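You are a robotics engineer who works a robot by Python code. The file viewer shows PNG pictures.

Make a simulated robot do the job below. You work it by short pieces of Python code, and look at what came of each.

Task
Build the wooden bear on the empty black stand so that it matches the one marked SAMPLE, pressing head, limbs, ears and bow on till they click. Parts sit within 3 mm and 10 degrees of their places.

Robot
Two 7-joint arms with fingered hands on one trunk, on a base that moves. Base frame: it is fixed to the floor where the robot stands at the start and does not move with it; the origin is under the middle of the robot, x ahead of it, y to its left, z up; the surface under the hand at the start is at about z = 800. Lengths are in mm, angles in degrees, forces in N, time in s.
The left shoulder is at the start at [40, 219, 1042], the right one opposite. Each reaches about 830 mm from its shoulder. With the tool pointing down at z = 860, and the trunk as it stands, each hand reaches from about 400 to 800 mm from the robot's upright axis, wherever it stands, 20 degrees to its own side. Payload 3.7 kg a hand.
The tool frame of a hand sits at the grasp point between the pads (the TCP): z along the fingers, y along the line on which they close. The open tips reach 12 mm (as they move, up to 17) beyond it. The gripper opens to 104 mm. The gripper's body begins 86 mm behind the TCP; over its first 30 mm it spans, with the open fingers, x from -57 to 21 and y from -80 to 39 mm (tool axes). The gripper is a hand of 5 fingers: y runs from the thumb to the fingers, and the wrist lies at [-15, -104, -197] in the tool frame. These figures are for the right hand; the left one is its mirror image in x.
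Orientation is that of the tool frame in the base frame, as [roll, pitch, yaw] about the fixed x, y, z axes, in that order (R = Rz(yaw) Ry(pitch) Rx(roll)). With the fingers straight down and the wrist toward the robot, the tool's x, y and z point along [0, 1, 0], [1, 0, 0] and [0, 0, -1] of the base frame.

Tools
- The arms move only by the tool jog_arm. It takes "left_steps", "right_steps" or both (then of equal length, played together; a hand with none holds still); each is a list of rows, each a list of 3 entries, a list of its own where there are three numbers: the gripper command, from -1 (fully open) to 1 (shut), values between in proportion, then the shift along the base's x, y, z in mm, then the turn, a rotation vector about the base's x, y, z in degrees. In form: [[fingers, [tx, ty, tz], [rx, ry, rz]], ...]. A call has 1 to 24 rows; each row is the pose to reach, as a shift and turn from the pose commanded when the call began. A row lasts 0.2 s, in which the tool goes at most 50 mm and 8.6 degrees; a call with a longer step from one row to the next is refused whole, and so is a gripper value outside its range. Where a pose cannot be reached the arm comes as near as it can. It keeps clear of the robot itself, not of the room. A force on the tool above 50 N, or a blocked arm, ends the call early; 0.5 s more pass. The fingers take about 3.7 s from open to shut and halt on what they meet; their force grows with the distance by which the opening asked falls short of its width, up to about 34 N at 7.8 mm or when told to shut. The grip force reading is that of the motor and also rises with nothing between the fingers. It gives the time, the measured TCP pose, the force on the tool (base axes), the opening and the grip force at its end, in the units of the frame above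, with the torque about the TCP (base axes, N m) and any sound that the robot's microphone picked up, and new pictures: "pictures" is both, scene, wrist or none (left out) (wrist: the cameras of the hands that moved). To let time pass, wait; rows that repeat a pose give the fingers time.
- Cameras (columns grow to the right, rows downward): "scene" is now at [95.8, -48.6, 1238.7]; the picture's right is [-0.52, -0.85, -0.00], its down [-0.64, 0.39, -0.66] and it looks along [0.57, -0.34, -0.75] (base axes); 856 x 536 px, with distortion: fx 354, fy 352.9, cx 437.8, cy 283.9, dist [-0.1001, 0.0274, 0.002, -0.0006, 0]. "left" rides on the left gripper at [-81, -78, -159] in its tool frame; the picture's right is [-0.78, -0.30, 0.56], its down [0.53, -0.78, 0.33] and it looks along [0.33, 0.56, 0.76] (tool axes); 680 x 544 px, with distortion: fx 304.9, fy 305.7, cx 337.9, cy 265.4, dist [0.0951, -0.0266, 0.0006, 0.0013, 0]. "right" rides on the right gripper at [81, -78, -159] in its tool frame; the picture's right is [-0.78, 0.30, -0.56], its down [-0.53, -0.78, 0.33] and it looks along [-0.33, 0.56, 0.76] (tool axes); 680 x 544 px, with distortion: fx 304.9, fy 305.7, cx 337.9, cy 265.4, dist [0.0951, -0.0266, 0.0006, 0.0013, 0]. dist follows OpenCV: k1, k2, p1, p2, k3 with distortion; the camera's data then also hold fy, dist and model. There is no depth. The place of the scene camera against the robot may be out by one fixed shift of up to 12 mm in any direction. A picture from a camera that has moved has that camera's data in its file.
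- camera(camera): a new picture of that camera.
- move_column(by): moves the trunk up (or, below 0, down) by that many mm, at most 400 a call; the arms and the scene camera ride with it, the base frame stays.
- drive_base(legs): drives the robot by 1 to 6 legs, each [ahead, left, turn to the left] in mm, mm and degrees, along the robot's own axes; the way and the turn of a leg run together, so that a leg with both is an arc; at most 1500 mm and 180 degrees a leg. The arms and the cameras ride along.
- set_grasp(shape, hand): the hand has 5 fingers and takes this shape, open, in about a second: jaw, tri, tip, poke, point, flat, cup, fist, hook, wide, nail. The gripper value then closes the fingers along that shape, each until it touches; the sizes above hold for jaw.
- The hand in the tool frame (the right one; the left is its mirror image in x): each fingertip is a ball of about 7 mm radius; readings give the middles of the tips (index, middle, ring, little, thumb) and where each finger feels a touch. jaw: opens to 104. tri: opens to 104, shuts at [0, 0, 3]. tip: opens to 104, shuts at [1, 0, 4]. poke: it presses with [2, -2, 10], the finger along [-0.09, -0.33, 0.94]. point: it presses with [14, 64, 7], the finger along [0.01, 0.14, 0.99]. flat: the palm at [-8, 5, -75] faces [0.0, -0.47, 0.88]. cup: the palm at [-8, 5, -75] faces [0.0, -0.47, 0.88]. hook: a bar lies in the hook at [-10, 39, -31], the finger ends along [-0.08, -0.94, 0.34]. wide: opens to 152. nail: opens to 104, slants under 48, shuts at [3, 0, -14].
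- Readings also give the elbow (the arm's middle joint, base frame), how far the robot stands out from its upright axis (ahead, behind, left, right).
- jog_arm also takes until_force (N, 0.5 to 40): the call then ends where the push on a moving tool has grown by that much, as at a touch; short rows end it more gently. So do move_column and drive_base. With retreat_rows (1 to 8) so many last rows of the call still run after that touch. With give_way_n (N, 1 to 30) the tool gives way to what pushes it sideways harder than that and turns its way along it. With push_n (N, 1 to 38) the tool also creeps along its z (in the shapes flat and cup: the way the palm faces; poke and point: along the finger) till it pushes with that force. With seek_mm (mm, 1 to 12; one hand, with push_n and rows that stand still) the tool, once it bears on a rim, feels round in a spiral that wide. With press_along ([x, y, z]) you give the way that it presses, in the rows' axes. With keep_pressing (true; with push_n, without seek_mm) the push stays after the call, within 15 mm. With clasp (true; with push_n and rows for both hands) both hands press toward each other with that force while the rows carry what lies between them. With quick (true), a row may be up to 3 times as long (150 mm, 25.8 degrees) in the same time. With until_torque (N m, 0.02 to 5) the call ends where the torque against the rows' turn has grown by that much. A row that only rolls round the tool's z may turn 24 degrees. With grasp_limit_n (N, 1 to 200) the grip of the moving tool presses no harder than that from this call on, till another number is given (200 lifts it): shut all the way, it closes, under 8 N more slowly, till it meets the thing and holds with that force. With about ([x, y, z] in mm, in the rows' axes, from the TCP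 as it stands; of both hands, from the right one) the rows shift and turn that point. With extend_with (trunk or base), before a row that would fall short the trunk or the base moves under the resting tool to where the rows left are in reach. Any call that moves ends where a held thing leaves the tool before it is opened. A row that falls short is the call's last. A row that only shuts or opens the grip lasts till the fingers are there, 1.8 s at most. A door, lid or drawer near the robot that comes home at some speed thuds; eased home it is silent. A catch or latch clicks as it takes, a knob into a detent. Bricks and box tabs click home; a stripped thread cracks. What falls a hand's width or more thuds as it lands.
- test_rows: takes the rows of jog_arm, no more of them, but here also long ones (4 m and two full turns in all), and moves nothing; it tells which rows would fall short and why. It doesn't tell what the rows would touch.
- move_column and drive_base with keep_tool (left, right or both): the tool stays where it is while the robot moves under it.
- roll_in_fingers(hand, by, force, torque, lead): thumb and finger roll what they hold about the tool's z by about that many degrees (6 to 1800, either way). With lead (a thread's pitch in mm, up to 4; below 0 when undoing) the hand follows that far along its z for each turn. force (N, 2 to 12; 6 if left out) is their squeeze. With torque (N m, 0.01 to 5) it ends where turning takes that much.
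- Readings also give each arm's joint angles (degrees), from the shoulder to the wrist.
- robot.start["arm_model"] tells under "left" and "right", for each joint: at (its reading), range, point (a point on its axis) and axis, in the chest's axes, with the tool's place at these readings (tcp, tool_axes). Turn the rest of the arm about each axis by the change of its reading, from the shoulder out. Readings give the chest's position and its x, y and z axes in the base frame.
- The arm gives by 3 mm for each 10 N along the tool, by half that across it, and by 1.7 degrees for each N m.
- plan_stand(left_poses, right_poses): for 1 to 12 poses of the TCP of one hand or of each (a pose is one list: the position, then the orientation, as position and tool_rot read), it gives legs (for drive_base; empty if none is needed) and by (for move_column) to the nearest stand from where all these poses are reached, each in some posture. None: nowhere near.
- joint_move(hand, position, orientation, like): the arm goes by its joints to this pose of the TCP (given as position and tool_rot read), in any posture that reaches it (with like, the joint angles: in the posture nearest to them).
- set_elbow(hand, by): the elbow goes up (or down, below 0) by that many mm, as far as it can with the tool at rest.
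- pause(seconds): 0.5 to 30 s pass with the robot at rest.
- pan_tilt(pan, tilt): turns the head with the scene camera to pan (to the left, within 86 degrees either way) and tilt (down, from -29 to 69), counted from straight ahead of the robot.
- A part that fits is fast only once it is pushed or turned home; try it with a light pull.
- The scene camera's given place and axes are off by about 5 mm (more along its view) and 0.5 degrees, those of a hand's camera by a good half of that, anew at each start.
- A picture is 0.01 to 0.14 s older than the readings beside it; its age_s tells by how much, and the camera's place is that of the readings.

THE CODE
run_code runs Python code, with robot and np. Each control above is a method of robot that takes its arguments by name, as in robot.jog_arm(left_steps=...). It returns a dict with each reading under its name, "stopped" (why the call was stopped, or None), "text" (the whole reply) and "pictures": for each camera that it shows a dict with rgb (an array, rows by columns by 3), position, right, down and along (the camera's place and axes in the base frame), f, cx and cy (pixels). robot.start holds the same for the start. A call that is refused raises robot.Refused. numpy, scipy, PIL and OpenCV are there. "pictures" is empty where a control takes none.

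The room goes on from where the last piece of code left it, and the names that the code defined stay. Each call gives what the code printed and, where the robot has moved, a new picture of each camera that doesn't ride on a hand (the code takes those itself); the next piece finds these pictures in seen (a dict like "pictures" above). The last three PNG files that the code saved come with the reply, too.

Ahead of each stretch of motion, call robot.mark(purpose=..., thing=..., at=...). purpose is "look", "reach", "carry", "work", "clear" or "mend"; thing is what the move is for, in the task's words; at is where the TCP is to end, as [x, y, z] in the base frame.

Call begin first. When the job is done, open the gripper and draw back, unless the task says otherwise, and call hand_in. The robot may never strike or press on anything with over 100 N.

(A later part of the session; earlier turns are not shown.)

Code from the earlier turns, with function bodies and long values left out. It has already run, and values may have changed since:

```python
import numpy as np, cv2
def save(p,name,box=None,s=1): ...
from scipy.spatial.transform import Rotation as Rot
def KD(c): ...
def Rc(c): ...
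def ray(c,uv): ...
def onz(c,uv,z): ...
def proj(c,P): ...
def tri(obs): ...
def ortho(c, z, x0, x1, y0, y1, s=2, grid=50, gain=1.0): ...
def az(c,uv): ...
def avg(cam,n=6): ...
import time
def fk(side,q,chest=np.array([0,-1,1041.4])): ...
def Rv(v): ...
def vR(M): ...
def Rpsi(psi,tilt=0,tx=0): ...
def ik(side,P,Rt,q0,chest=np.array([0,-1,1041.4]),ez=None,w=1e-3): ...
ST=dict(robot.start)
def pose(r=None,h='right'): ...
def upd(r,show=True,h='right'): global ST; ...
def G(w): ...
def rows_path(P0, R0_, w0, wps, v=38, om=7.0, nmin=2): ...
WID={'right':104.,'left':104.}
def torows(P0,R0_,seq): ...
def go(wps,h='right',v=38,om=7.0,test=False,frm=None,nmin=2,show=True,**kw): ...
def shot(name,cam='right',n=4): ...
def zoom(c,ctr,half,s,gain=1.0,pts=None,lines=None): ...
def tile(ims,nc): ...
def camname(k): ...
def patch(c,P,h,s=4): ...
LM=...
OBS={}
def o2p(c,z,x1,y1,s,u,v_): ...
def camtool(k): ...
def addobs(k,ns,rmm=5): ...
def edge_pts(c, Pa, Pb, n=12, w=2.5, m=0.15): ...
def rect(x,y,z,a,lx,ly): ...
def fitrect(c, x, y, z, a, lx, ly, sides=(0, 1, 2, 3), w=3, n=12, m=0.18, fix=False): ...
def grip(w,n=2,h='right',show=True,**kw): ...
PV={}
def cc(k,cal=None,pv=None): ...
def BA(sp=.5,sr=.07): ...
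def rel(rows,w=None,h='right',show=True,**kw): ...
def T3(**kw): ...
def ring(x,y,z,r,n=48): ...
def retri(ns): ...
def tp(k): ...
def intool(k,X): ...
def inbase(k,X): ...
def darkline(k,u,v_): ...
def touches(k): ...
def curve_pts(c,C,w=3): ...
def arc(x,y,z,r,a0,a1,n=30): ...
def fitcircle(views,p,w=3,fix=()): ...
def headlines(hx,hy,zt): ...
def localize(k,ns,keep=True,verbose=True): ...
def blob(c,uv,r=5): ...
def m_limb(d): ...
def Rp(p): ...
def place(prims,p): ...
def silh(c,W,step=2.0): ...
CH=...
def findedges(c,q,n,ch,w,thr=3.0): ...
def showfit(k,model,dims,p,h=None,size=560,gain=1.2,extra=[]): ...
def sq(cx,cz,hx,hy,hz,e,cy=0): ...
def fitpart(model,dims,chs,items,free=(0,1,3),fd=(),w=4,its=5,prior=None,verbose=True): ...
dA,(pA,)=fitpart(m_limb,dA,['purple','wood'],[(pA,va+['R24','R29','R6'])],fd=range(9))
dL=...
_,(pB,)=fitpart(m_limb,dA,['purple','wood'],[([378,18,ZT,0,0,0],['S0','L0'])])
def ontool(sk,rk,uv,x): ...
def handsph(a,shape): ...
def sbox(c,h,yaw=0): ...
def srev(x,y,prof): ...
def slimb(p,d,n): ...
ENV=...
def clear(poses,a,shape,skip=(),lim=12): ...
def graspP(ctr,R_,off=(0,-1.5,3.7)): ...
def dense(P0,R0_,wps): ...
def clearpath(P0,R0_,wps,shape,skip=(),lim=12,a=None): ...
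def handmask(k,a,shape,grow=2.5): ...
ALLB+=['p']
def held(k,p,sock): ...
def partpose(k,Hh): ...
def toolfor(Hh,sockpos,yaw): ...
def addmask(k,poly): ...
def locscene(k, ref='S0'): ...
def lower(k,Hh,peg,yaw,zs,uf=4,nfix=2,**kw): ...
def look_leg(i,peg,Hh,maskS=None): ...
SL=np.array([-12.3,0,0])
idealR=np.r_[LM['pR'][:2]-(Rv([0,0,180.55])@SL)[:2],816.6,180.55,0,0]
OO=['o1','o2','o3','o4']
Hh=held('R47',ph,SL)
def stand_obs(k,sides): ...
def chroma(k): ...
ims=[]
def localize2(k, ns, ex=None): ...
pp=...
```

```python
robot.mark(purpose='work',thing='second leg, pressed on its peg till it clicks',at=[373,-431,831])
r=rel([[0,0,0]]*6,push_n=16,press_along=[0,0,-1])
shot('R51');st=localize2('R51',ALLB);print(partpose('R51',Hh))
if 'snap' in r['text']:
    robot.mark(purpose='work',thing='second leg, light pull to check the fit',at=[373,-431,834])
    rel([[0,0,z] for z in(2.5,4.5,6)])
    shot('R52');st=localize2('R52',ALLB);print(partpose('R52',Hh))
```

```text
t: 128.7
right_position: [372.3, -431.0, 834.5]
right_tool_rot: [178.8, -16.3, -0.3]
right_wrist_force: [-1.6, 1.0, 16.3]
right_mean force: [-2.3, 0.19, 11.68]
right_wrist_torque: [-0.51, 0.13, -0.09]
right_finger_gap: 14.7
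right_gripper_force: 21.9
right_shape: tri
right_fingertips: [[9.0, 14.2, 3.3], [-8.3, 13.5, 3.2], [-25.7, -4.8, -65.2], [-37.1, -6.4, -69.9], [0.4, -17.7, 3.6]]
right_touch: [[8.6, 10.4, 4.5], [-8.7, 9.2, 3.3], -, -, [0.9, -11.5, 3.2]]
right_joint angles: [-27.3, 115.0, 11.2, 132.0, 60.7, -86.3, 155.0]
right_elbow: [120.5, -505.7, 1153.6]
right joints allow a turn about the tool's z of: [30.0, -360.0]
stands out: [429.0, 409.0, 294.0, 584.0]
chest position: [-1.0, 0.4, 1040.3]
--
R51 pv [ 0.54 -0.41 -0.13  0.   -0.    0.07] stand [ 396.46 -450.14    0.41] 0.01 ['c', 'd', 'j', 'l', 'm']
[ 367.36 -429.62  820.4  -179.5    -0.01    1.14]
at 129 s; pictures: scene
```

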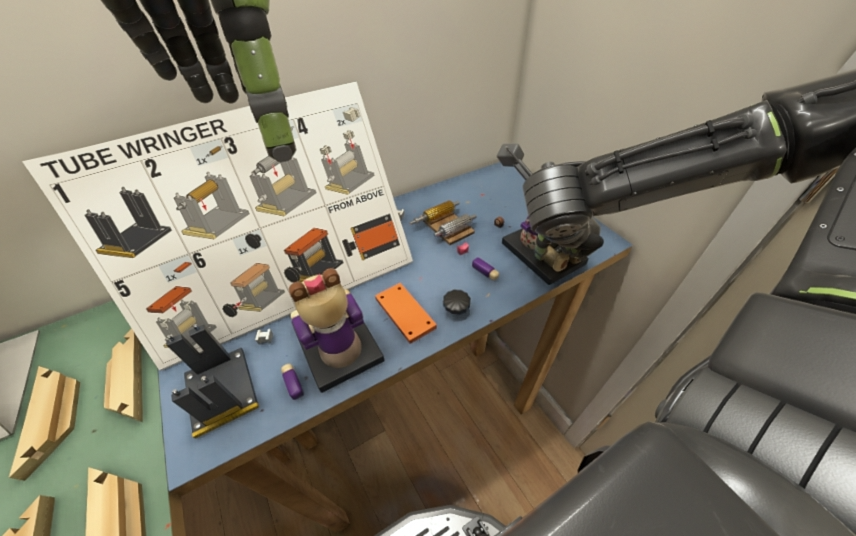

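```python
robot.mark(purpose='mend',thing='second leg, grip shifted higher to clear the first leg',at=[373,-430.5,843])
rel([[0,0,3,0,0,0,0],[0,0,5.5,0,0,0,0],[0,0.5,6.5,0,0,0,23],[0,0.5,7,0,0,0,23],[0,0.5,7.5,0,0,0,23]])
shot('R52');shot('S52','scene');locscene('S52');st=localize2('R52',ALLB);print(partpose('R52',Hh),tp('R52')[0])
idealL=np.r_[LM['pL'][:2]-(Rv([0,0,180.55])@SL)[:2],816.6,180.55,0,0]
save(tile([showfit('R52',m_limb,dL,idealL,h=55,size=700,gain=1.5),showfit('S52',m_limb,dL,idealL,h=35,size=700,gain=1.7)],2),'a.png')
```

```text
t: 130.1
right_position: [373.0, -429.9, 835.5]
right_tool_rot: [179.9, -16.1, -0.3]
right_wrist_force: [-0.4, 3.3, 2.9]
right_wrist_torque: [-0.09, 0.04, -0.03]
right_finger_gap: 22.5
right_gripper_force: 0.0
right_shape: tri
right_fingertips: [[9.9, 18.1, 4.0], [-8.0, 15.5, 3.4], [-25.7, -4.8, -65.2], [-37.1, -6.4, -69.9], [0.2, -21.1, 2.4]]
right_touch: [-, [-8.9, 35.9, -1.6], -, -, -]
right_joint angles: [-26.0, 114.4, 11.0, 132.1, 61.5, -86.0, 153.9]
right_elbow: [115.6, -505.4, 1151.9]
right joints allow a turn about the tool's z of: [30.0, -360.0]
stands out: [431.0, 409.0, 294.0, 586.0]
chest position: [-0.8, -0.2, 1039.9]
--
R52 pv [-0.13 -0.88  0.11 -0.02  0.01  0.03] stand [ 396.46 -450.12    0.39] 0.01 ['c', 'd', 'j', 'l', 'm']
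[ 367.43 -428.16  820.73 -179.24   -0.24    0.08] [ 371.81 -428.92  835.24]
at 130 s; pictures: scene, a.png
```

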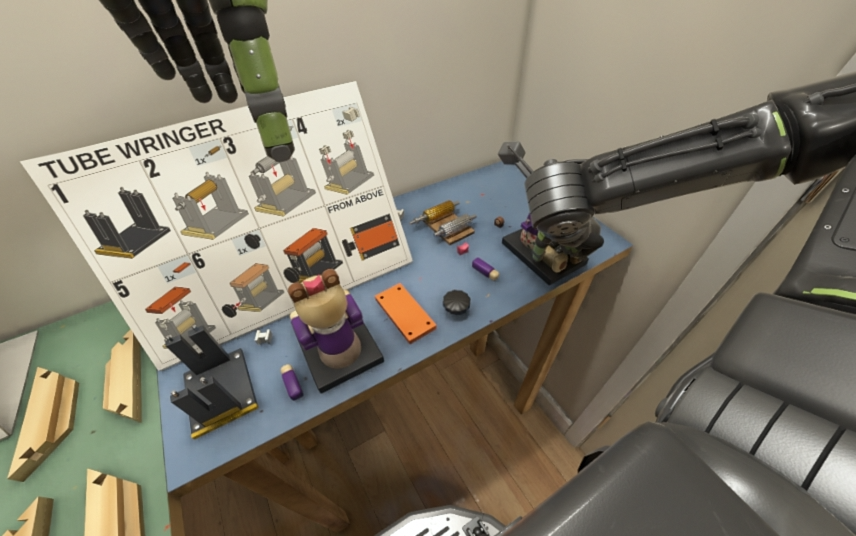

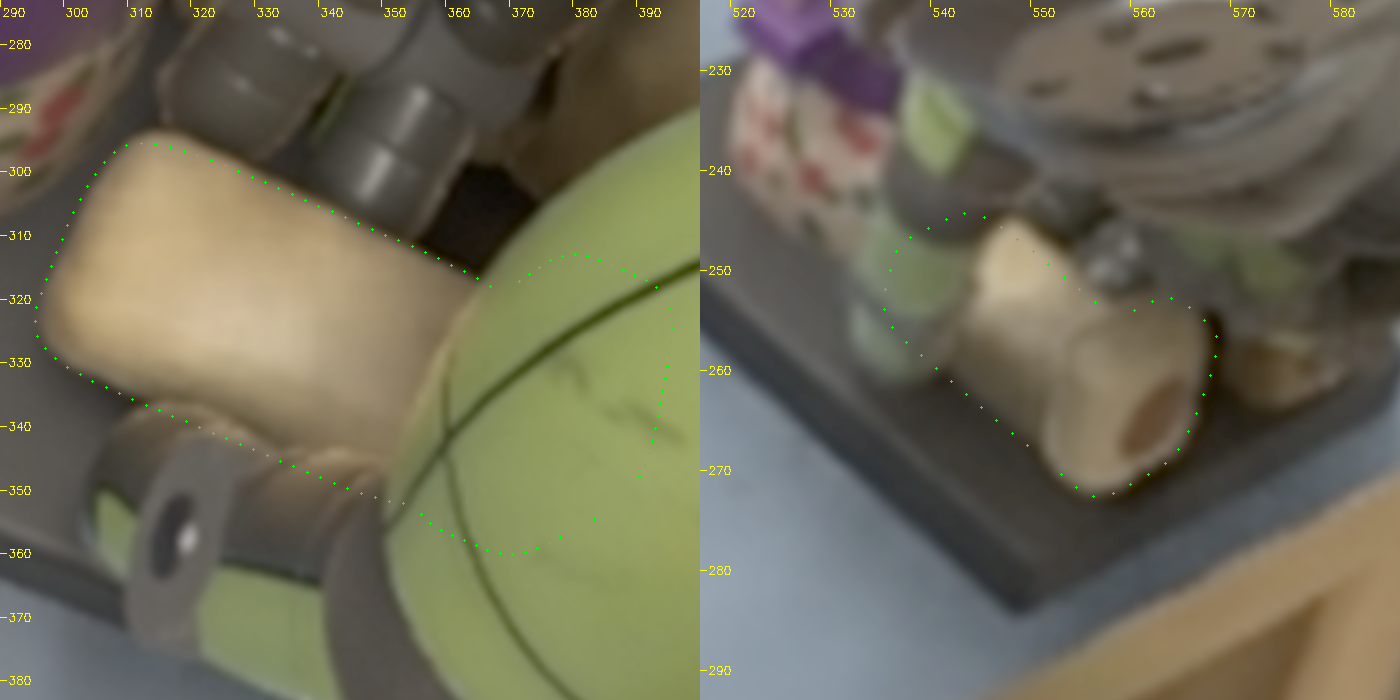

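```python
rel([[.5,0,2.5,0,0,0,23],[1,0,5,0,0,0,23],[1,0,5,0,0,0,0]],grasp_limit_n=16)
robot.mark(purpose='work',thing='second leg, pressed on its peg till it clicks',at=[374,-430,836])
r=rel([[0,0,0]]*6,push_n=16,press_along=[0,0,-1])
shot('R53');shot('S53','scene');locscene('S53');st=localize2('R53',ALLB);print(tp('R53')[0],touches('R53'))
save(tile([showfit('R53',m_limb,dL,idealL,h=55,size=700,gain=1.5),showfit('S53',m_limb,dL,idealL,h=35,size=700,gain=1.7)],2),'a.png')
```

```text
t: 131.9
right_position: [373.5, -430.4, 840.9]
right_tool_rot: [180.0, -16.0, -0.5]
right_wrist_force: [0.1, -1.0, 1.9]
right_wrist_torque: [-0.04, -0.03, -0.02]
right_finger_gap: 13.8
right_gripper_force: 4.6
right_shape: tri
right_fingertips: [[9.9, 10.2, 4.3], [-8.0, 15.2, 3.6], [-23.8, -6.8, -58.5], [-35.3, -8.4, -64.1], [0.7, -14.4, 2.6]]
right_touch: [[7.7, 6.7, 8.6], [-8.6, 9.9, 5.9], -, -, [0.0, -8.5, 5.8]]
right_joint angles: [-25.1, 114.3, 11.1, 132.0, 62.2, -86.3, 153.3]
right_elbow: [114.9, -507.2, 1155.1]
right joints allow a turn about the tool's z of: [30.0, -360.0]
stands out: [431.0, 408.0, 294.0, 587.0]
chest position: [0.1, -1.3, 1040.5]
heard: snap
--
t: 133.2
right_position: [374.8, -431.5, 837.7]
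right_tool_rot: [179.7, -16.5, -0.3]
right_wrist_force: [-2.7, -2.8, 17.0]
right_mean force: [-0.97, -2.14, 12.34]
right_wrist_torque: [0.01, -0.04, 0.0]
right_finger_gap: 14.4
right_gripper_force: 5.4
right_shape: tri
right_fingertips: [[9.9, 10.2, 4.3], [-9.3, 15.2, 2.3], [-24.7, -5.7, -58.9], [-36.4, -8.0, -65.0], [1.7, -13.5, 2.0]]
right_touch: [[7.5, 7.7, 7.9], [-10.3, 10.5, 5.3], -, -, [-0.2, -9.1, 6.0]]
right_joint angles: [-25.9, 114.2, 11.1, 131.9, 61.1, -86.1, 153.9]
right_elbow: [116.3, -504.8, 1152.0]
right joints allow a turn about the tool's z of: [30.0, -360.0]
stands out: [429.0, 409.0, 294.0, 587.0]
chest position: [-0.9, -0.8, 1040.1]
--
R53 pv [-0.06  0.81  0.11  0.02 -0.01  0.01] stand [ 396.49 -450.28    0.43] 0.05 ['c', 'd', 'j', 'l', 'm']
[ 373.21 -430.12  837.9 ] [[382.6, -437.9, 832.5], [364.8, -440.6, 830.0], None, None, [374.8, -421.1, 832.0]]
at 133 s; pictures: scene, a.png
```

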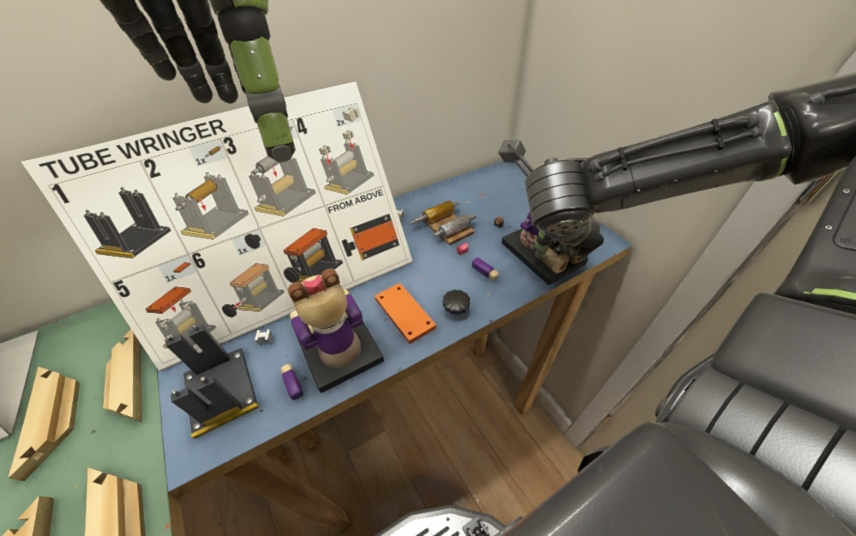

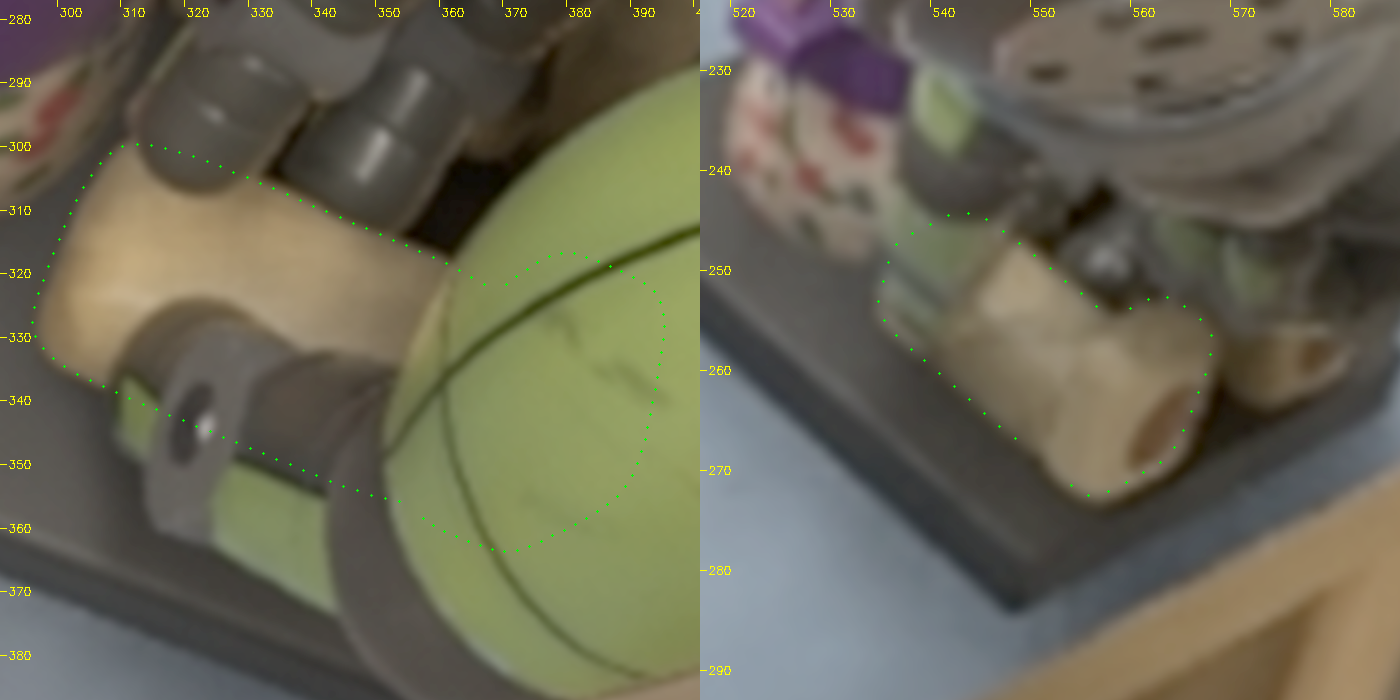

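```python
ENV.update(slimb(idealL,dL,'legL'))
def handsph(a,shape):
    S=[]
    def chain(n,pts):
        for (p,r),(q,s) in zip(pts[:-1],pts[1:]):
            for t in np.linspace(0,1,4): S.append((n,*(np.array(p)*(1-t)+np.array(q)*t),r*(1-t)+s*t))
    xi=9 if shape=='tri' else 1.5
    def fing(x,xm): return [((x,a,4),6.8),(((3*x+xm)/4,13+.84*a,-7),9),(((x+xm)/2,23+.58*a,-36),10),((xm,31,-80),12)]
    chain('index',fing(xi,12))
    chain('middle',fing(-9,-10) if shape=='tri' else [((-10,32,-80),12),((-10,23,-33),10),((-9,-4,-38),9),((-8,-4,-55),7)])
    chain('ring',[((-29,28,-83),12),((-28,20,-36),10),((-26,-5,-43),9),((-25,-6,-62),7)])
    chain('little',[((-47,24,-88),11),((-45,16,-48),10),((-39,-7,-50),9),((-37,-7,-68),7)])
    chain('thumb',[((0,-a-2,3),8.5),((0,-16-.76*a,-17),10.5),((0,-27-.4*a,-43),12),((0,-29,-72),20),((0,-45,-100),20)])
    for y,z in((10,-92),(-15,-108),(-40,-125)): chain('palm',[((6,y,z),17),((-41,y,z),17)])
    chain('wrist',[((-15,-65,-145),35),((-15,-104,-197),54)]);S.append(('cam',86,-82,-172,23))
    return [s[0] for s in S],np.array([s[1:] for s in S])
_,(pA,)=fitpart(m_limb,dA,['purple','wood'],[(pA,['R45','R48','R49','R53','R13','R31','R23'])])
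for k in('R37','R39','R40','R48','R50','R53'): print(k,fitrect(cc(k),*LM['aL'],1,5.8,5.8))
SA=np.array([-12.,0,0]);GA=np.array([5.9,0,9.3]);OT=(1,-1.5,3.7)
for tl in(-24,-28,-32,-36):
    R_=Rpsi(pA[3]-180,tl);print(tl,'pick',clear([(graspP(pA[:3]+Rp(pA)@GA,R_,OT),R_)],39,'tip'))
    R_=Rpsi(.6,tl)
    for dz in(-1.5,12): print('   put',dz,clear([(graspP([LM['aL'][0]-17.9,LM['aL'][1],868.6+9.3+dz],R_,OT),R_)],31,'tip'))
for tl in(0,5,10):
    R_=Rpsi(180,tl);print(tl,'pickB',clear([(graspP(pB[:3]+Rp(pB)@GA+[0,0,dz],R_,OT),R_) for dz in(0,30,60,100)],39,'tip',lim=20))
    R_=Rpsi(.6,tl)
    for dz in(-1.5,12): print('   putB',dz,clear([(graspP([LM['aR'][0]-17.9,-483.3,868.6+9.3+dz],R_,OT),R_)],31,'tip'))
```

```text
n 932 med 0.18 sd [0.02 0.02 0.05] pose [ 419.93 -328.87  800.6   192.03    0.      0.  ]
R37 (array([ 420.8 , -415.6 ,    0.49,    4.99,    5.11]), 0.01)
R39 (array([ 420.7 , -415.54,    0.17,    5.18,    5.16]), 0.01)
R40 (array([ 420.79, -415.54,   -0.08,    5.07,    5.15]), 0.01)
R48 (array([ 420.12, -415.63,    1.07,    5.2 ,    5.43]), 0.04)
R50 (array([ 419.95, -415.8 ,    2.36,    5.34,    5.37]), 0.05)
R53 (array([ 420.17, -415.84,    1.89,    5.37,    5.45]), 0.05)
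-24 pick {'table': ('thumb', 1.8), 'bow': ('index', 7.4), 'armA': ('index', 7.2), 'armA_end': ('thumb', 5.2)}
   put -1.5 {'bear': ('ring', -15.5), 'muzzle': ('little', 6.5), 'ledge': ('index', 3.1), 'hpegs': ('little', -8.0)}
   put 12 {'bear': ('ring', -13.8), 'hpegs': ('little', -6.7)}
-28 pick {'table': ('thumb', 1.9), 'bow': ('index', 7.3), 'armA': ('index', 7.2), 'armA_end': ('thumb', 5.2)}
   put -1.5 {'bear': ('little', -14.0), 'muzzle': ('little', 10.1), 'ledge': ('index', 3.1), 'hpegs': ('little', -6.7)}
   put 12 {'bear': ('ring', -10.6), 'hpegs': ('little', -5.4)}
-32 pick {'table': ('thumb', 1.9), 'bow': ('index', 7.2), 'armA': ('index', 7.2), 'armA_end': ('thumb', 5.2)}
   put -1.5 {'bear': ('little', -12.0), 'ledge': ('index', 3.1), 'hpegs': ('little', -7.0)}
   put 12 {'bear': ('ring', -7.4), 'hpegs': ('little', -4.3)}
-36 pick {'table': ('thumb', 2.0), 'bow': ('index', 7.2), 'armA': ('index', 7.2), 'armA_end': ('thumb', 5.2)}
   put -1.5 {'bear': ('little', -7.5), 'ledge': ('index', 3.1), 'hpegs': ('little', -4.1)}
   put 12 {'bear': ('ring', -4.0), 'hpegs': ('little', -1.7)}
0 pickB {'table': ('thumb', 1.5), 'sstand': ('index', 19.7), 'sarms': ('thumb', 15.5), 'wr1': ('palm', 13.1), 'armB': ('index', 7.5), 'armB_end': ('thumb', 4.8)}
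   putB -1.5 {'bear': ('index', -7.1), 'muzzle': ('thumb', 11.7), 'ledge': ('index', 3.4), 'hpegs': ('index', 2.0)}
   putB 12 {'bear': ('index', -3.7), 'hpegs': ('index', 5.2)}
5 pickB {'table': ('thumb', 1.4), 'wr1': ('palm', 4.4), 'armB': ('index', 7.5), 'armB_end': ('thumb', 4.8)}
   putB -1.5 {'bear': ('index', -3.2), 'ledge': ('index', 3.4), 'hpegs': ('index', 4.3)}
   putB 12 {'bear': ('index', -0.4), 'hpegs': ('index', 7.2)}
10 pickB {'table': ('thumb', 1.3), 'wr1': ('palm', -3.8), 'armB': ('index', 7.5), 'armB_end': ('thumb', 4.8)}
   putB -1.5 {'bear': ('index', 0.8), 'ledge': ('index', 3.5), 'hpegs': ('index', 8.9)}
   putB 12 {'bear': ('index', 2.0), 'hpegs': ('index', 10.6)}
at 133 s; pictures: none, as the robot has not moved
```

```python
LM['aR']=np.array([421.0,-483.3,876.2])
def target_pose(peg): return np.r_[LM[peg][:2]-(Rv([0,0,180.55])@SA)[:2],868.6,180.55,0,0]
def gripeval(src,peg,psi_rel,tl,tx,g,a_open,a_shut,own):
    out=[]
    for p,a,dzs in((src,a_open,(0,25)),(target_pose(peg),a_shut,(-1.5,11))):
        R_=Rpsi(p[3]+psi_rel,tl,tx);P_=graspP(p[:3]+Rp(p)@g,R_,OT)
        cl=clear([(P_+[0,0,dz],R_) for dz in dzs],a,'tip',skip=(own,own+'_end','table','ledge'),lim=25)
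        out.append(min([(v_[1],n,v_[0]) for n,v_ in cl.items()]+[(25,'','')]))
    return out
for own,src in(('armA',pA),('armB',pB)):
  for peg in('aL','aR'):
    res=[]
    for pr_ in(-180,0):
        for tl in range(-52,31,4):
            o=gripeval(src,peg,pr_,tl,0,GA,38,31,own);res.append((min(o[0][0],o[1][0]),'len',pr_,tl,o))
    for pr_ in(90,-90):
        for tl in range(-60,61,10):
            for gx in(10,15):
                o=gripeval(src,peg,pr_,tl,0,[gx,0,9.5],19,13,own);res.append((min(o[0][0],o[1][0]),'wid%d'%gx,pr_,tl,o))
    print(own,peg)
    seen_={}
    for r_ in sorted(res,key=lambda r:(-min(r[0],6),abs(r[3]))):
        if (r_[1],r_[2]) not in seen_ and r_[0]>-6: seen_[(r_[1],r_[2])]=1;print('   ',r_)
for k,(P_,psi,tl) in {'Apick-48':([415,-330,812],12,-48),'Aput-48':([403,-414,890],0,-48),'Apick192':([415,-330,812],192,12),'Aput180':([403,-416,890],180,12),'Apick-168':([415,-330,812],-168,12),'Aput-180':([403,-416,890],-180,12)}.items():
  for cz in(1041,1225):
    best=[];ch=np.array([0,-1,cz])
    for q0_ in ([-5,120,3,116,78,-65,30-psi*.7],[40,70,-50,100,70,-70,10-psi*.7],[100,50,-120,100,90,-70,30-psi*.7]):
        q,e=ik('right',np.array(P_),Rpsi(psi,tl),q0_,ch);pts=fk('right',q,ch)[2]
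        best.append((round(e,0),-min(115-abs(q[5]),30),q.round().tolist(),pts[3].round().tolist()))
    b=sorted(best)[0];print('%9s'%k,cz,b[0],b[2:])
```

```text
armA aL
    (7.5, 'len', 0, 16, [(12.6, 'bow', 'thumb'), (7.5, 'bear', 'thumb')])
    (7.8, 'len', -180, -52, [(7.8, 'bow', 'index'), (7.9, 'bear', 'ring')])
    (3.3, 'wid15', -90, -60, [(8.4, 'legL_end', 'thumb'), (3.3, 'muzzle', 'thumb')])
    (1.5, 'wid15', 90, 60, [(15.0, 'stand', 'ring'), (1.5, 'muzzle', 'index')])
    (0.5, 'wid10', -90, -60, [(8.5, 'legL_end', 'thumb'), (0.5, 'muzzle', 'thumb')])
    (-1.7, 'wid10', 90, 60, [(14.2, 'stand', 'ring'), (-1.7, 'muzzle', 'index')])
armA aR
    (5.3, 'wid15', 90, 60, [(15.0, 'stand', 'ring'), (5.3, 'bear', 'thumb')])
    (2.7, 'len', -180, 12, [(7.6, 'bear', 'palm'), (2.7, 'bear', 'index')])
    (1.5, 'wid10', 90, 60, [(14.2, 'stand', 'ring'), (1.5, 'bear', 'thumb')])
armB aL
armB aR
    (-0.8, 'len', -180, 8, [(-0.8, 'wr1', 'palm'), (-0.6, 'bear', 'index')])
 Apick-48 1041 0.0 ([-52.0, 146.0, 19.0, 137.0, 32.0, -81.0, 87.0], [261.0, -390.0, 1192.0])
 Apick-48 1225 0.0 ([26.0, 52.0, -71.0, 114.0, -15.0, -86.0, 43.0], [139.0, -458.0, 1042.0])
  Aput-48 1041 0.0 ([-27.0, 136.0, 8.0, 136.0, 45.0, -73.0, 72.0], [162.0, -436.0, 1239.0])
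  Aput-48 1225 0.0 ([86.0, 63.0, -129.0, 123.0, 11.0, -89.0, 69.0], [196.0, -494.0, 1203.0])
 Apick192 1041 0.0 ([-65.0, 145.0, 41.0, 87.0, 121.0, -98.0, -153.0], [287.0, -391.0, 1142.0])
 Apick192 1225 0.0 ([83.0, 33.0, -125.0, 72.0, 104.0, -89.0, -153.0], [311.0, -378.0, 1183.0])
  Aput180 1041 0.0 ([-48.0, 142.0, 23.0, 81.0, 131.0, -102.0, -163.0], [243.0, -407.0, 1197.0])
  Aput180 1225 0.0 ([95.0, 47.0, -128.0, 74.0, 109.0, -96.0, -155.0], [269.0, -438.0, 1233.0])
Apick-168 1041 105.0 ([105.0, 24.0, -146.0, 51.0, 129.0, -109.0, 171.0], [328.0, -338.0, 1104.0])
Apick-168 1225 0.0 ([39.0, -19.0, 40.0, 72.0, -71.0, -114.0, 135.0], [242.0, -126.0, 998.0])
 Aput-180 1041 73.0 ([-48.0, 146.0, 7.0, 70.0, 141.0, -100.0, 171.0], [249.0, -393.0, 1206.0])
 Aput-180 1225 79.0 ([-65.0, 146.0, 3.0, 75.0, 147.0, -73.0, 171.0], [287.0, -394.0, 1320.0])
at 133 s; pictures: none, as the robot has not moved
```

```python
P,Rm=tp('R53')
def tst(wps,P0=None,R0_=None):
    P0,R0_=(P,Rm) if P0 is None else (P0,R0_)
    r=robot.test_rows(right_steps=torows(P0,R0_,[(np.array(a,float),b,60) for a,b in wps]));print('   ',r['text'].split('right fingertips')[0])
st0=[(P+[-8,0,30],Rm),([360,-380,890],Rpsi(-60,16))]
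print('opt2');tst(st0+[([400,-320,900],Rpsi(20,14)),([410,-310,900],Rpsi(100,14)),([414,-325,880],Rpsi(170,14)),([414,-330,850],Rpsi(192,14)),([414,-330,812],Rpsi(192,14)),([410,-340,895],Rpsi(186,14)),([403,-416,892],Rpsi(180.5,14)),([403,-416,878],Rpsi(180.5,14))])
print('opt1');tst(st0+[([400,-330,880],Rpsi(0,-20)),([414,-330,850],Rpsi(12,-50)),([414,-330,812],Rpsi(12,-50)),([410,-345,890],Rpsi(6,-50)),([403,-414,890],Rpsi(.5,-50)),([403,-414,878],Rpsi(.5,-50))])
print('B');tst(st0+[([380,-300,960],Rpsi(0,10)),([385,-200,1000],Rpsi(60,6)),([385,-100,1005],Rpsi(120,6)),([385,15,1000],Rpsi(175,6)),([385,18,900],Rpsi(180,6)),([385,18,813],Rpsi(180,6))])
print('B low');tst(st0+[([380,-300,900],Rpsi(0,10)),([350,-200,880],Rpsi(80,6)),([310,-120,880],Rpsi(140,6)),([300,0,880],Rpsi(175,6)),([385,18,860],Rpsi(180,6)),([385,18,813],Rpsi(180,6))])
```

```text
opt2
    right hand would fall short: row 4, 5, 6, 7, 8, 9, 10 (row 4: joint 2, 7 at its end (1 is at the shoulder); short by 9.0 mm and 154.0 degrees; another posture of the arm reaches the last pose; with extend_with the robot looks for a place from which the rows are in reach)

opt1
    every row is in reach

B
    right hand would fall short: row 5, 6, 7, 8 (row 5: the arm would meet the other arm; short by 62.0 mm and 187.0 degrees; another posture of the arm reaches the last pose; with extend_with the robot looks for a place from which the rows are in reach)

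B low
    right hand would fall short: row 5, 6, 7, 8 (row 5: joint 4 at its end (1 is at the shoulder); short by 74.0 mm and 247.0 degrees; another posture of the arm reaches the last pose; with extend_with the robot looks for a place from which the rows are in reach)
at 133 s; pictures: scene
```

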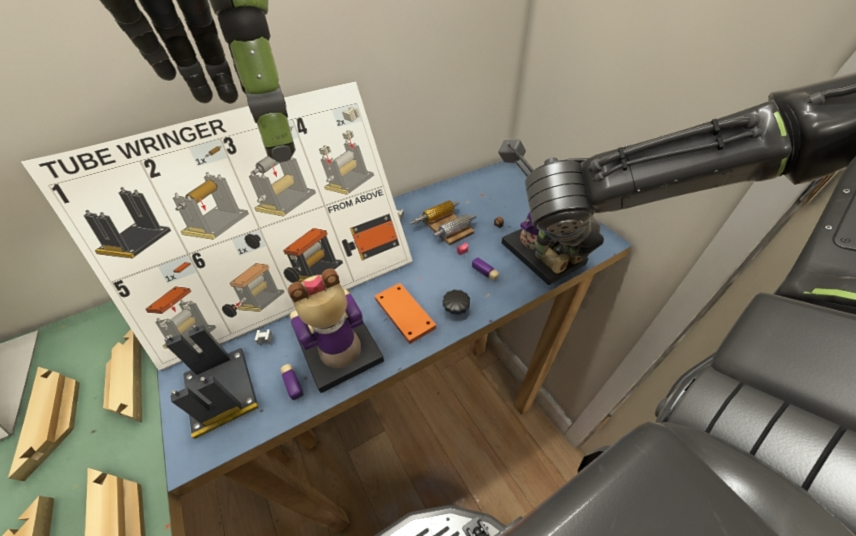

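```python
def torows(P0,R0_,seq):
    out=[];prev=np.zeros(3)
    for P_,R_,w in seq:
        v_=vR(R_@R0_.T);n=np.linalg.norm(v_)
        if n>1e-6:
            alt=v_*(n-360)/n
            if np.linalg.norm(alt-prev)<np.linalg.norm(v_-prev): v_=alt
        prev=v_;out.append([G(w),[float(x) for x in P_-P0],[float(x) for x in v_]])
    return out
def tst(wps,P0=None,R0_=None):
    P0,R0_=(P,Rm) if P0 is None else (P0,R0_)
    seq=rows_path(P0,R0_,60,[(np.array(a,float),b,60) for a,b in wps],12,3);sq_=[seq[i] for i in np.linspace(len(seq)/24,len(seq)-1,24).round().astype(int)]
    t=robot.test_rows(right_steps=torows(P0,R0_,sq_))['text'].split('right fingertips')[0];print('   ',t.strip())
    import re;m=re.search(r'\(row (\d+)',t)
    if m: s_=sq_[int(m.group(1))-1];print('     at',s_[0].round(),'psi',np.degrees(np.arctan2(s_[1][1,1],s_[1][0,1])).round())
print('opt2');tst(st0+[([400,-320,900],Rpsi(20,14)),([410,-310,900],Rpsi(100,14)),([414,-325,880],Rpsi(170,14)),([414,-330,850],Rpsi(192,14)),([414,-330,812],Rpsi(192,14)),([410,-340,895],Rpsi(186,14)),([403,-416,892],Rpsi(180.5,14)),([403,-416,878],Rpsi(180.5,14))])
print('opt1');tst(st0+[([400,-330,880],Rpsi(0,-20)),([414,-330,850],Rpsi(12,-50)),([414,-330,812],Rpsi(12,-50)),([410,-345,890],Rpsi(6,-50)),([403,-414,890],Rpsi(.5,-50)),([403,-414,878],Rpsi(.5,-50))])
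print('B');tst(st0+[([380,-300,960],Rpsi(0,10)),([385,-200,1000],Rpsi(60,6)),([385,-100,1005],Rpsi(120,6)),([385,15,1000],Rpsi(175,6)),([385,18,900],Rpsi(180,6)),([385,18,813],Rpsi(180,6))])
print('B low');tst(st0+[([380,-300,900],Rpsi(0,10)),([350,-200,900],Rpsi(80,6)),([305,-120,900],Rpsi(140,6)),([300,0,900],Rpsi(175,6)),([385,18,860],Rpsi(180,6)),([385,18,813],Rpsi(180,6))])
Rb=Rpsi(180,6);print(robot.plan_stand(right_poses=[[385,18,813]+Rot.from_matrix(Rb).as_euler('xyz',degrees=True).tolist()])['text'])
```

```text
opt2
    every row is in reach
opt1
    every row is in reach
B
    right hand would fall short: row 17, 18, 19, 20, 21, 22, 23, 24 (row 17: joint 1, 2 at its end (1 is at the shoulder); short by 10.0 mm and 5.0 degrees; another posture of the arm reaches the last pose; with extend_with the robot looks for a place from which the rows are in reach)
     at [ 385.  -75. 1005.] psi 131.0
B low
    right hand would fall short: row 20, 21, 22, 23, 24 (row 20: joint 1, 2 at its end (1 is at the shoulder); short by 53.0 mm and 13.0 degrees; another posture of the arm reaches the last pose; with extend_with the robot looks for a place from which the rows are in reach)
     at [301. -36. 900.] psi 162.0
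legs: [[0.0, 0.0, 15.0]]
by: 0.0
at 133 s; pictures: scene
```

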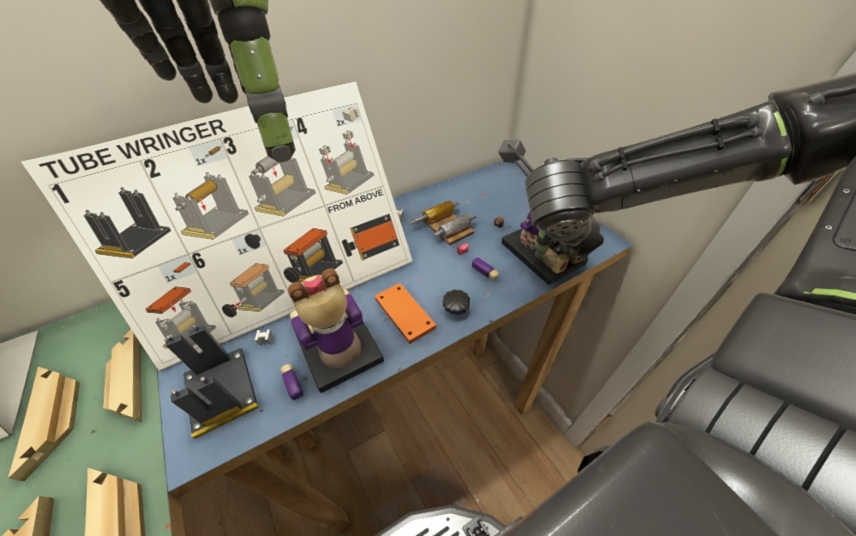

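```python
def swivel(side,P_,R_,q0_,cz=1041):
    ch=np.array([0,-1,cz]);q,e=ik(side,np.array(P_,float),R_,q0_,ch);ez=fk(side,q,ch)[2][3][2]
    for dz in(-150,-100,-60,-30,0,30,60,100):
        q2,e=ik(side,np.array(P_,float),R_,q,ch,ez+dz);print('   ',q2.round(),fk(side,q2,ch)[2][3].round(),round(e,1))
print('pick');swivel('right',[414,-330,812],Rpsi(192,14),[-60,140,40,87,121,-98,-153])
print('put');swivel('right',[403,-416,885],Rpsi(180.5,14),[-48,140,23,81,131,-102,-163])
R_=Rpsi(pA[3],14);Pg=graspP(pA[:3]+Rp(pA)@GA,R_,OT);print(Pg)
wp=[(P+[-3,1,12],Rm,22),(P+[-14,3,40],Rm,26),([352,-378,892],Rpsi(-60,16),40),([395,-315,900],Rpsi(20,14),60),([410,-305,900],Rpsi(100,14),66),([414,-322,880],Rpsi(170,14),66),(Pg+[0,0,38],R_,66)]
WID['right']=20;print(clearpath(P,Rm,wp+[(Pg,R_,66)],'tri'));WID['right']=0
print(clear([(Pg+[0,0,38],R_)],59,'tip',lim=20))
```

```text
pick
    [ -65.  145.   41.   88.  120.  -98. -151.] [ 289. -389. 1142.] 0.0
    [ -65.  145.   41.   88.  120.  -98. -151.] [ 289. -388. 1142.] 0.0
    [ -65.  145.   41.   88.  120.  -98. -151.] [ 289. -387. 1144.] 0.0
    [ -65.  145.   41.   88.  120.  -98. -151.] [ 289. -387. 1144.] 0.0
    [ -65.  145.   41.   88.  120.  -98. -151.] [ 289. -387. 1144.] 0.0
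    [ -64.  146.   39.   88.  121.  -97. -152.] [ 290. -385. 1147.] 0.0
    [ -64.  146.   39.   88.  121.  -97. -152.] [ 290. -385. 1147.] 0.0
    [ -64.  146.   39.   88.  121.  -97. -152.] [ 290. -385. 1147.] 0.1
put
    [ -60.  131.   47.   82.  116. -114. -153.] [ 237. -446. 1141.] 0.0
    [ -60.  131.   47.   82.  116. -114. -153.] [ 237. -446. 1141.] 0.0
    [ -60.  131.   47.   82.  116. -114. -153.] [ 237. -446. 1142.] 0.0
    [ -50.  141.   26.   82.  127. -103. -160.] [ 244. -411. 1190.] 0.0
    [ -50.  141.   26.   82.  127. -103. -160.] [ 244. -411. 1190.] 0.0
    [ -47.  146.   17.   82.  133.  -99. -164.] [ 249. -390. 1208.] 0.0
    [ -47.  146.   17.   82.  133.  -99. -164.] [ 249. -390. 1208.] 0.0
    [ -47.  146.   17.   82.  133.  -99. -164.] [ 249. -390. 1208.] 0.0
[ 412.31 -328.59  813.25]
{'stand': ('middle', 11.7, [372.0, -430.0, 841.0]), 'bear': ('index', 6.3, [372.0, -430.0, 841.0]), 'muzzle': ('index', 6.7, [354.0, -403.0, 888.0]), 'legR': ('middle', 0.2, [372.0, -430.0, 841.0]), 'legR_end': ('middle', 1.0, [372.0, -430.0, 841.0]), 'legL': ('thumb', -0.5, [372.0, -430.0, 841.0]), 'legL_end': ('middle', 5.8, [368.0, -429.0, 857.0]), 'armA': ('thumb', 5.5, [412.0, -329.0, 817.0]), 'armA_end': ('index', 8.9, [412.0, -329.0, 817.0]), 'table': ('middle', -0.2, [412.0, -329.0, 813.0]), 'bow': ('thumb', 10.8, [412.0, -329.0, 813.0])}
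{}
at 133 s; pictures: none, as the robot has not moved
```

```python
R_=Rpsi(pA[3],13);Pg=graspP(pA[:3]+Rp(pA)@GA,R_,OT);print(Pg)
robot.mark(purpose='clear',thing='second leg on the stand',at=(P+[-14,3,40]).round(1).tolist())
rel([[0,.5,5,0,0,0,21],[0,1,9,0,0,0,21],[0,1,11,0,0,0,21]])
P,Rm=pose()
wp=[(P+[-3,1,12],Rm,23),(P+[-14,3,38],Rm,28),([352,-378,892],Rpsi(-60,16),40),([395,-315,900],Rpsi(20,14),60),([410,-310,900],Rpsi(100,13),80),([414,-325,880],Rpsi(170,13),95),(Pg+[0,0,38],R_,100)]
cl=clearpath(P,Rm,wp,'tri',skip=('legL','legR','legR_end'));print(cl);assert min(v_[1] for v_ in cl.values())>2
robot.mark(purpose='reach',thing='purple arm lying beside the stand',at=Pg.round(1).tolist())
go(wp,v=40,om=8.2,show=False)
upd(robot.set_grasp(shape='tip',hand='right'));WID['right']=104
shot('R54');shot('S54','scene');localize('R54',ALLB+OO);locscene('S54');c=cc('R54');save(c,'r.png',s=2);print(tp('R54')[0],vR(tp('R54')[1]@R_.T))
```

```text
[ 412.32 -328.64  813.28]
t: 134.3
right_position: [372.2, -429.3, 841.6]
right_tool_rot: [-179.9, -16.0, -0.4]
right_wrist_force: [0.0, 0.5, -0.2]
right_wrist_torque: [0.0, -0.01, 0.02]
right_finger_gap: 18.9
right_gripper_force: 0.0
right_shape: tri
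right_fingertips: [[8.8, 14.5, 4.1], [-8.7, 16.5, 3.6], [-24.7, -5.7, -58.9], [-37.3, -8.0, -63.7], [1.4, -15.8, 2.0]]
right_joint angles: [-24.8, 114.3, 11.2, 132.2, 62.5, -86.7, 153.2]
right_elbow: [112.2, -504.4, 1155.6]
right joints allow a turn about the tool's z of: [30.0, -360.0]
stands out: [431.0, 408.0, 294.0, 587.0]
chest position: [0.9, -1.8, 1040.5]
--
{'bear': ('index', 7.8, [371.0, -429.0, 845.0]), 'muzzle': ('index', 6.5, [371.0, -429.0, 845.0]), 'legL_end': ('middle', 5.3, [367.0, -428.0, 861.0])}
t: 143.5
right_position: [413.4, -328.5, 851.4]
right_tool_rot: [179.9, -12.8, -77.8]
right_wrist_force: [0.5, -0.8, 0.1]
right_wrist_torque: [-0.03, 0.02, 0.02]
right_finger_gap: 91.6
right_gripper_force: 0.0
right_shape: tip
right_fingertips: [[0.7, 58.0, 2.2], [-9.7, -3.3, -43.7], [-24.7, -7.1, -55.2], [-35.3, -7.9, -62.3], [-0.4, -59.5, 1.8]]
right_joint angles: [111.1, 41.6, -122.1, 89.0, 114.7, -111.3, -146.9]
right_elbow: [276.1, -414.7, 1121.4]
stands out: [567.0, 408.0, 293.0, 497.0]
chest position: [1.7, -2.1, 1040.1]
--
R54 pv [ 0.23 -0.36  0.45 -0.04  0.   -0.01] {'d': [-0.0, 0.0], 'f': [0.7, -0.1], 'j': [0.3, -0.2], 'n': [-0.1, -0.1], 'o2': [-1.1, 0.3]}
[ 412.64 -326.64  850.22] [0.25 0.14 0.06]
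at 144 s; pictures: scene, r.png
```

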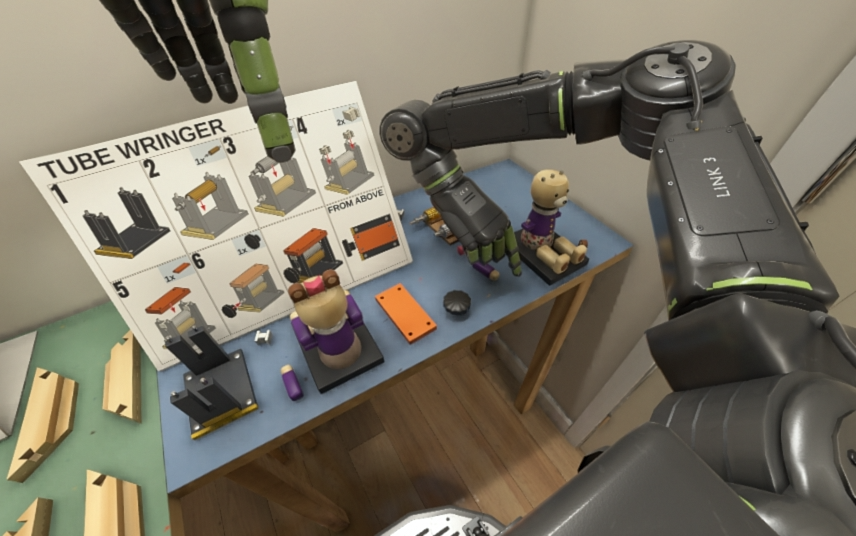

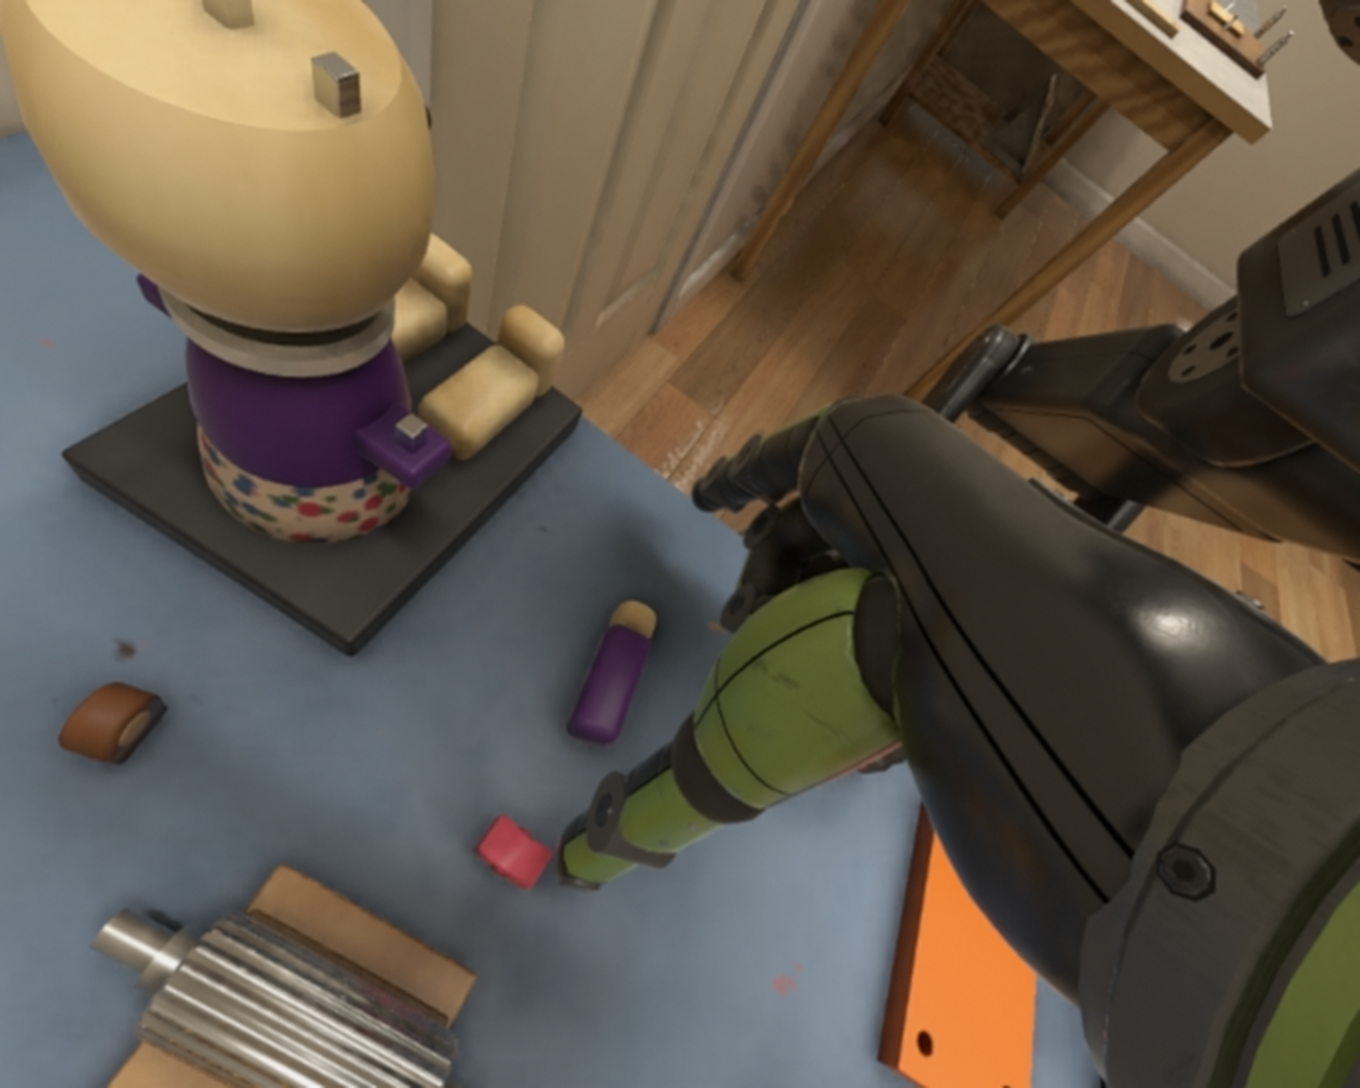

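```python
P,Rm=tp('R54')
tst([(Pg,R_),([410,-340,895],Rpsi(186,13)),([403,-414,892],Rpsi(180.5,13)),([403,-415,878],Rpsi(180.5,13))])
swivel('right',[403,-415,892],Rpsi(180.5,13),ST['right_joint angles'])
CH['metal']=lambda I:-(I[...,0]-I[...,2])-.5*I[...,0]
def m_peg(d): return [sq(0,d[1],d[0],d[0],d[1],12)]
hv=['R37','R38','R39','R40','R43','R48','R49','R50','R53']
cr,e=fitcircle([(k,0,360) for k in hv]+[('R54',-30,100)],[421,-449.5,947.8,23.5],w=5);print('crown',cr,e)
dP,ps=fitpart(m_peg,[2,2.7],['metal'],[([421-.2*s,-449.5+19.8*s,cr[2],.5,0,0],hv+(['R54'] if s==1 else [])) for s in(1,0,-1)],free=(0,1,2),fd=(0,1),w=5)
for i,p_ in enumerate(ps):
    LM['H%d'%i]=p_[:3]+[0,0,dP[1]]
def pegobs(k,idx=(0,1,2),w=5):
    for i in idx:
        p_=np.r_[LM['H%d'%i]-[0,0,dP[1]],.5,0,0];uv=proj(cc(k),LM['H%d'%i])
        if not(20<uv[0]<660 and 20<uv[1]<524): continue
        _,(q,)=fitpart(m_peg,dP,['metal'],[(p_,[k])],free=(0,1),w=w,verbose=False);OBS[(k,'H%d'%i)]=proj(cc(k),q[:3]+[0,0,dP[1]])
for k in hv: pegobs(k,(0,1))
pegobs('R54',(0,))
for key in [x for x in OBS if x[1]=='aL' and int(x[0][1:])>=41]: del OBS[key]
t0=time.time();BA();print(time.time()-t0)
for n in ['pt','pL','pR','aL','aR','H0','H1']: print(n,LM[n])
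for k in('R37','R39','R48','R53','R54'): print(k,PV[k],fitrect(cc(k),*LM['aL'],1,5.4,5.4),stand_obs(k,(0,3))[0][:3])
save(tile([showfit(k,m_peg,dP,np.r_[LM['H%d'%i]-[0,0,dP[1]],.5,0,0],size=400,gain=1) for k,i in(('R37',0),('R39',1),('R48',0),('R54',0))],4),'a.png')
```

```text
every row is in reach
    [ 122.   48. -134.   82.  117. -114. -154.] [ 236. -445. 1148.] 0.1
    [ 122.   48. -134.   82.  117. -114. -154.] [ 236. -445. 1148.] 0.0
    [ 122.   48. -134.   82.  117. -114. -154.] [ 236. -445. 1148.] 0.0
    [ 123.   48. -136.   82.  118. -113. -154.] [ 236. -443. 1151.] 0.0
    [ 123.   48. -136.   82.  118. -113. -154.] [ 236. -443. 1151.] 0.0
    [ 123.   48. -136.   82.  118. -113. -154.] [ 236. -443. 1151.] 0.0
    [ 128.   44. -146.   82.  123. -108. -157.] [ 239. -428. 1174.] 0.0
    [ 128.   44. -146.   82.  123. -108. -157.] [ 239. -428. 1174.] 0.0
crown [ 420.87 -448.6   948.61   23.4 ] 0.33103684124542004
n 1715 med 0.36 sd [0.02 0.02 0.03] dims [2.36 3.08]
pose [ 421.07 -429.09  948.03    0.5     0.      0.  ]
pose [ 420.19 -447.71  948.92    0.5     0.      0.  ]
pose [ 420.09 -466.76  949.22    0.5     0.      0.  ]
right [ 0.68  1.92  3.66  0.43 -0.14 -0.23] +- [0.26 0.22 0.44 0.03 0.03 0.05]
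scene [-7.96 -4.98 -7.16  0.05 -0.24 -0.57] +- [1.74 1.49 1.47 0.14 0.16 0.12]
left [ 0.36 -0.65  0.02  0.   -0.12 -0.1 ] +- [1.23 1.19 1.31 0.12 0.16 0.11]
table 800.4656300409098 0.5355410855224576 rms 0.5282835965799718
  res R1 hp2 [0.61 0.53]
  res R40 m [-0.79  0.27]
  res R44 pL [-0.94 -0.1 ]
20.636866569519043
pt [ 420.98 -449.17  910.02]
pL [ 380.38 -428.55  824.96]
pR [ 380.76 -470.64  824.89]
aL [ 420.82 -415.43  875.7 ]
aR [ 421.42 -483.07  884.51]
H0 [ 420.78 -428.81  951.13]
H1 [ 420.54 -447.93  951.42]
R37 [-0.69  0.13 -0.57  0.07 -0.19  0.07] (array([ 420.45, -415.51,    0.55,    5.  ,    5.11]), 0.01) [ 397.06 -448.75    0.59]
R39 [ 0.01  0.35  0.06 -0.01  0.02 -0.04] (array([ 420.84, -415.44,    0.2 ,    5.19,    5.17]), 0.0) [ 397.01 -448.72    0.58]
R48 [ 0.61  0.11  1.1  -0.01  0.04  0.04] (array([ 420.36, -415.7 ,    0.76,    5.23,    5.46]), 0.04) [ 396.47 -449.95    0.39]
R53 [ 0.01  1.07  0.05 -0.    0.05 -0.03] (array([ 420.42, -415.81,    1.79,    5.38,    5.46]), 0.05) [ 396.5  -449.96    0.37]
R54 [-0.2   0.3   0.84 -0.03 -0.05  0.04] (array([ 419.67, -415.66,    1.05,    5.75,    5.4 ]), 0.01) [ 395.98 -449.81    0.42]
at 144 s; pictures: scene, a.png
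```

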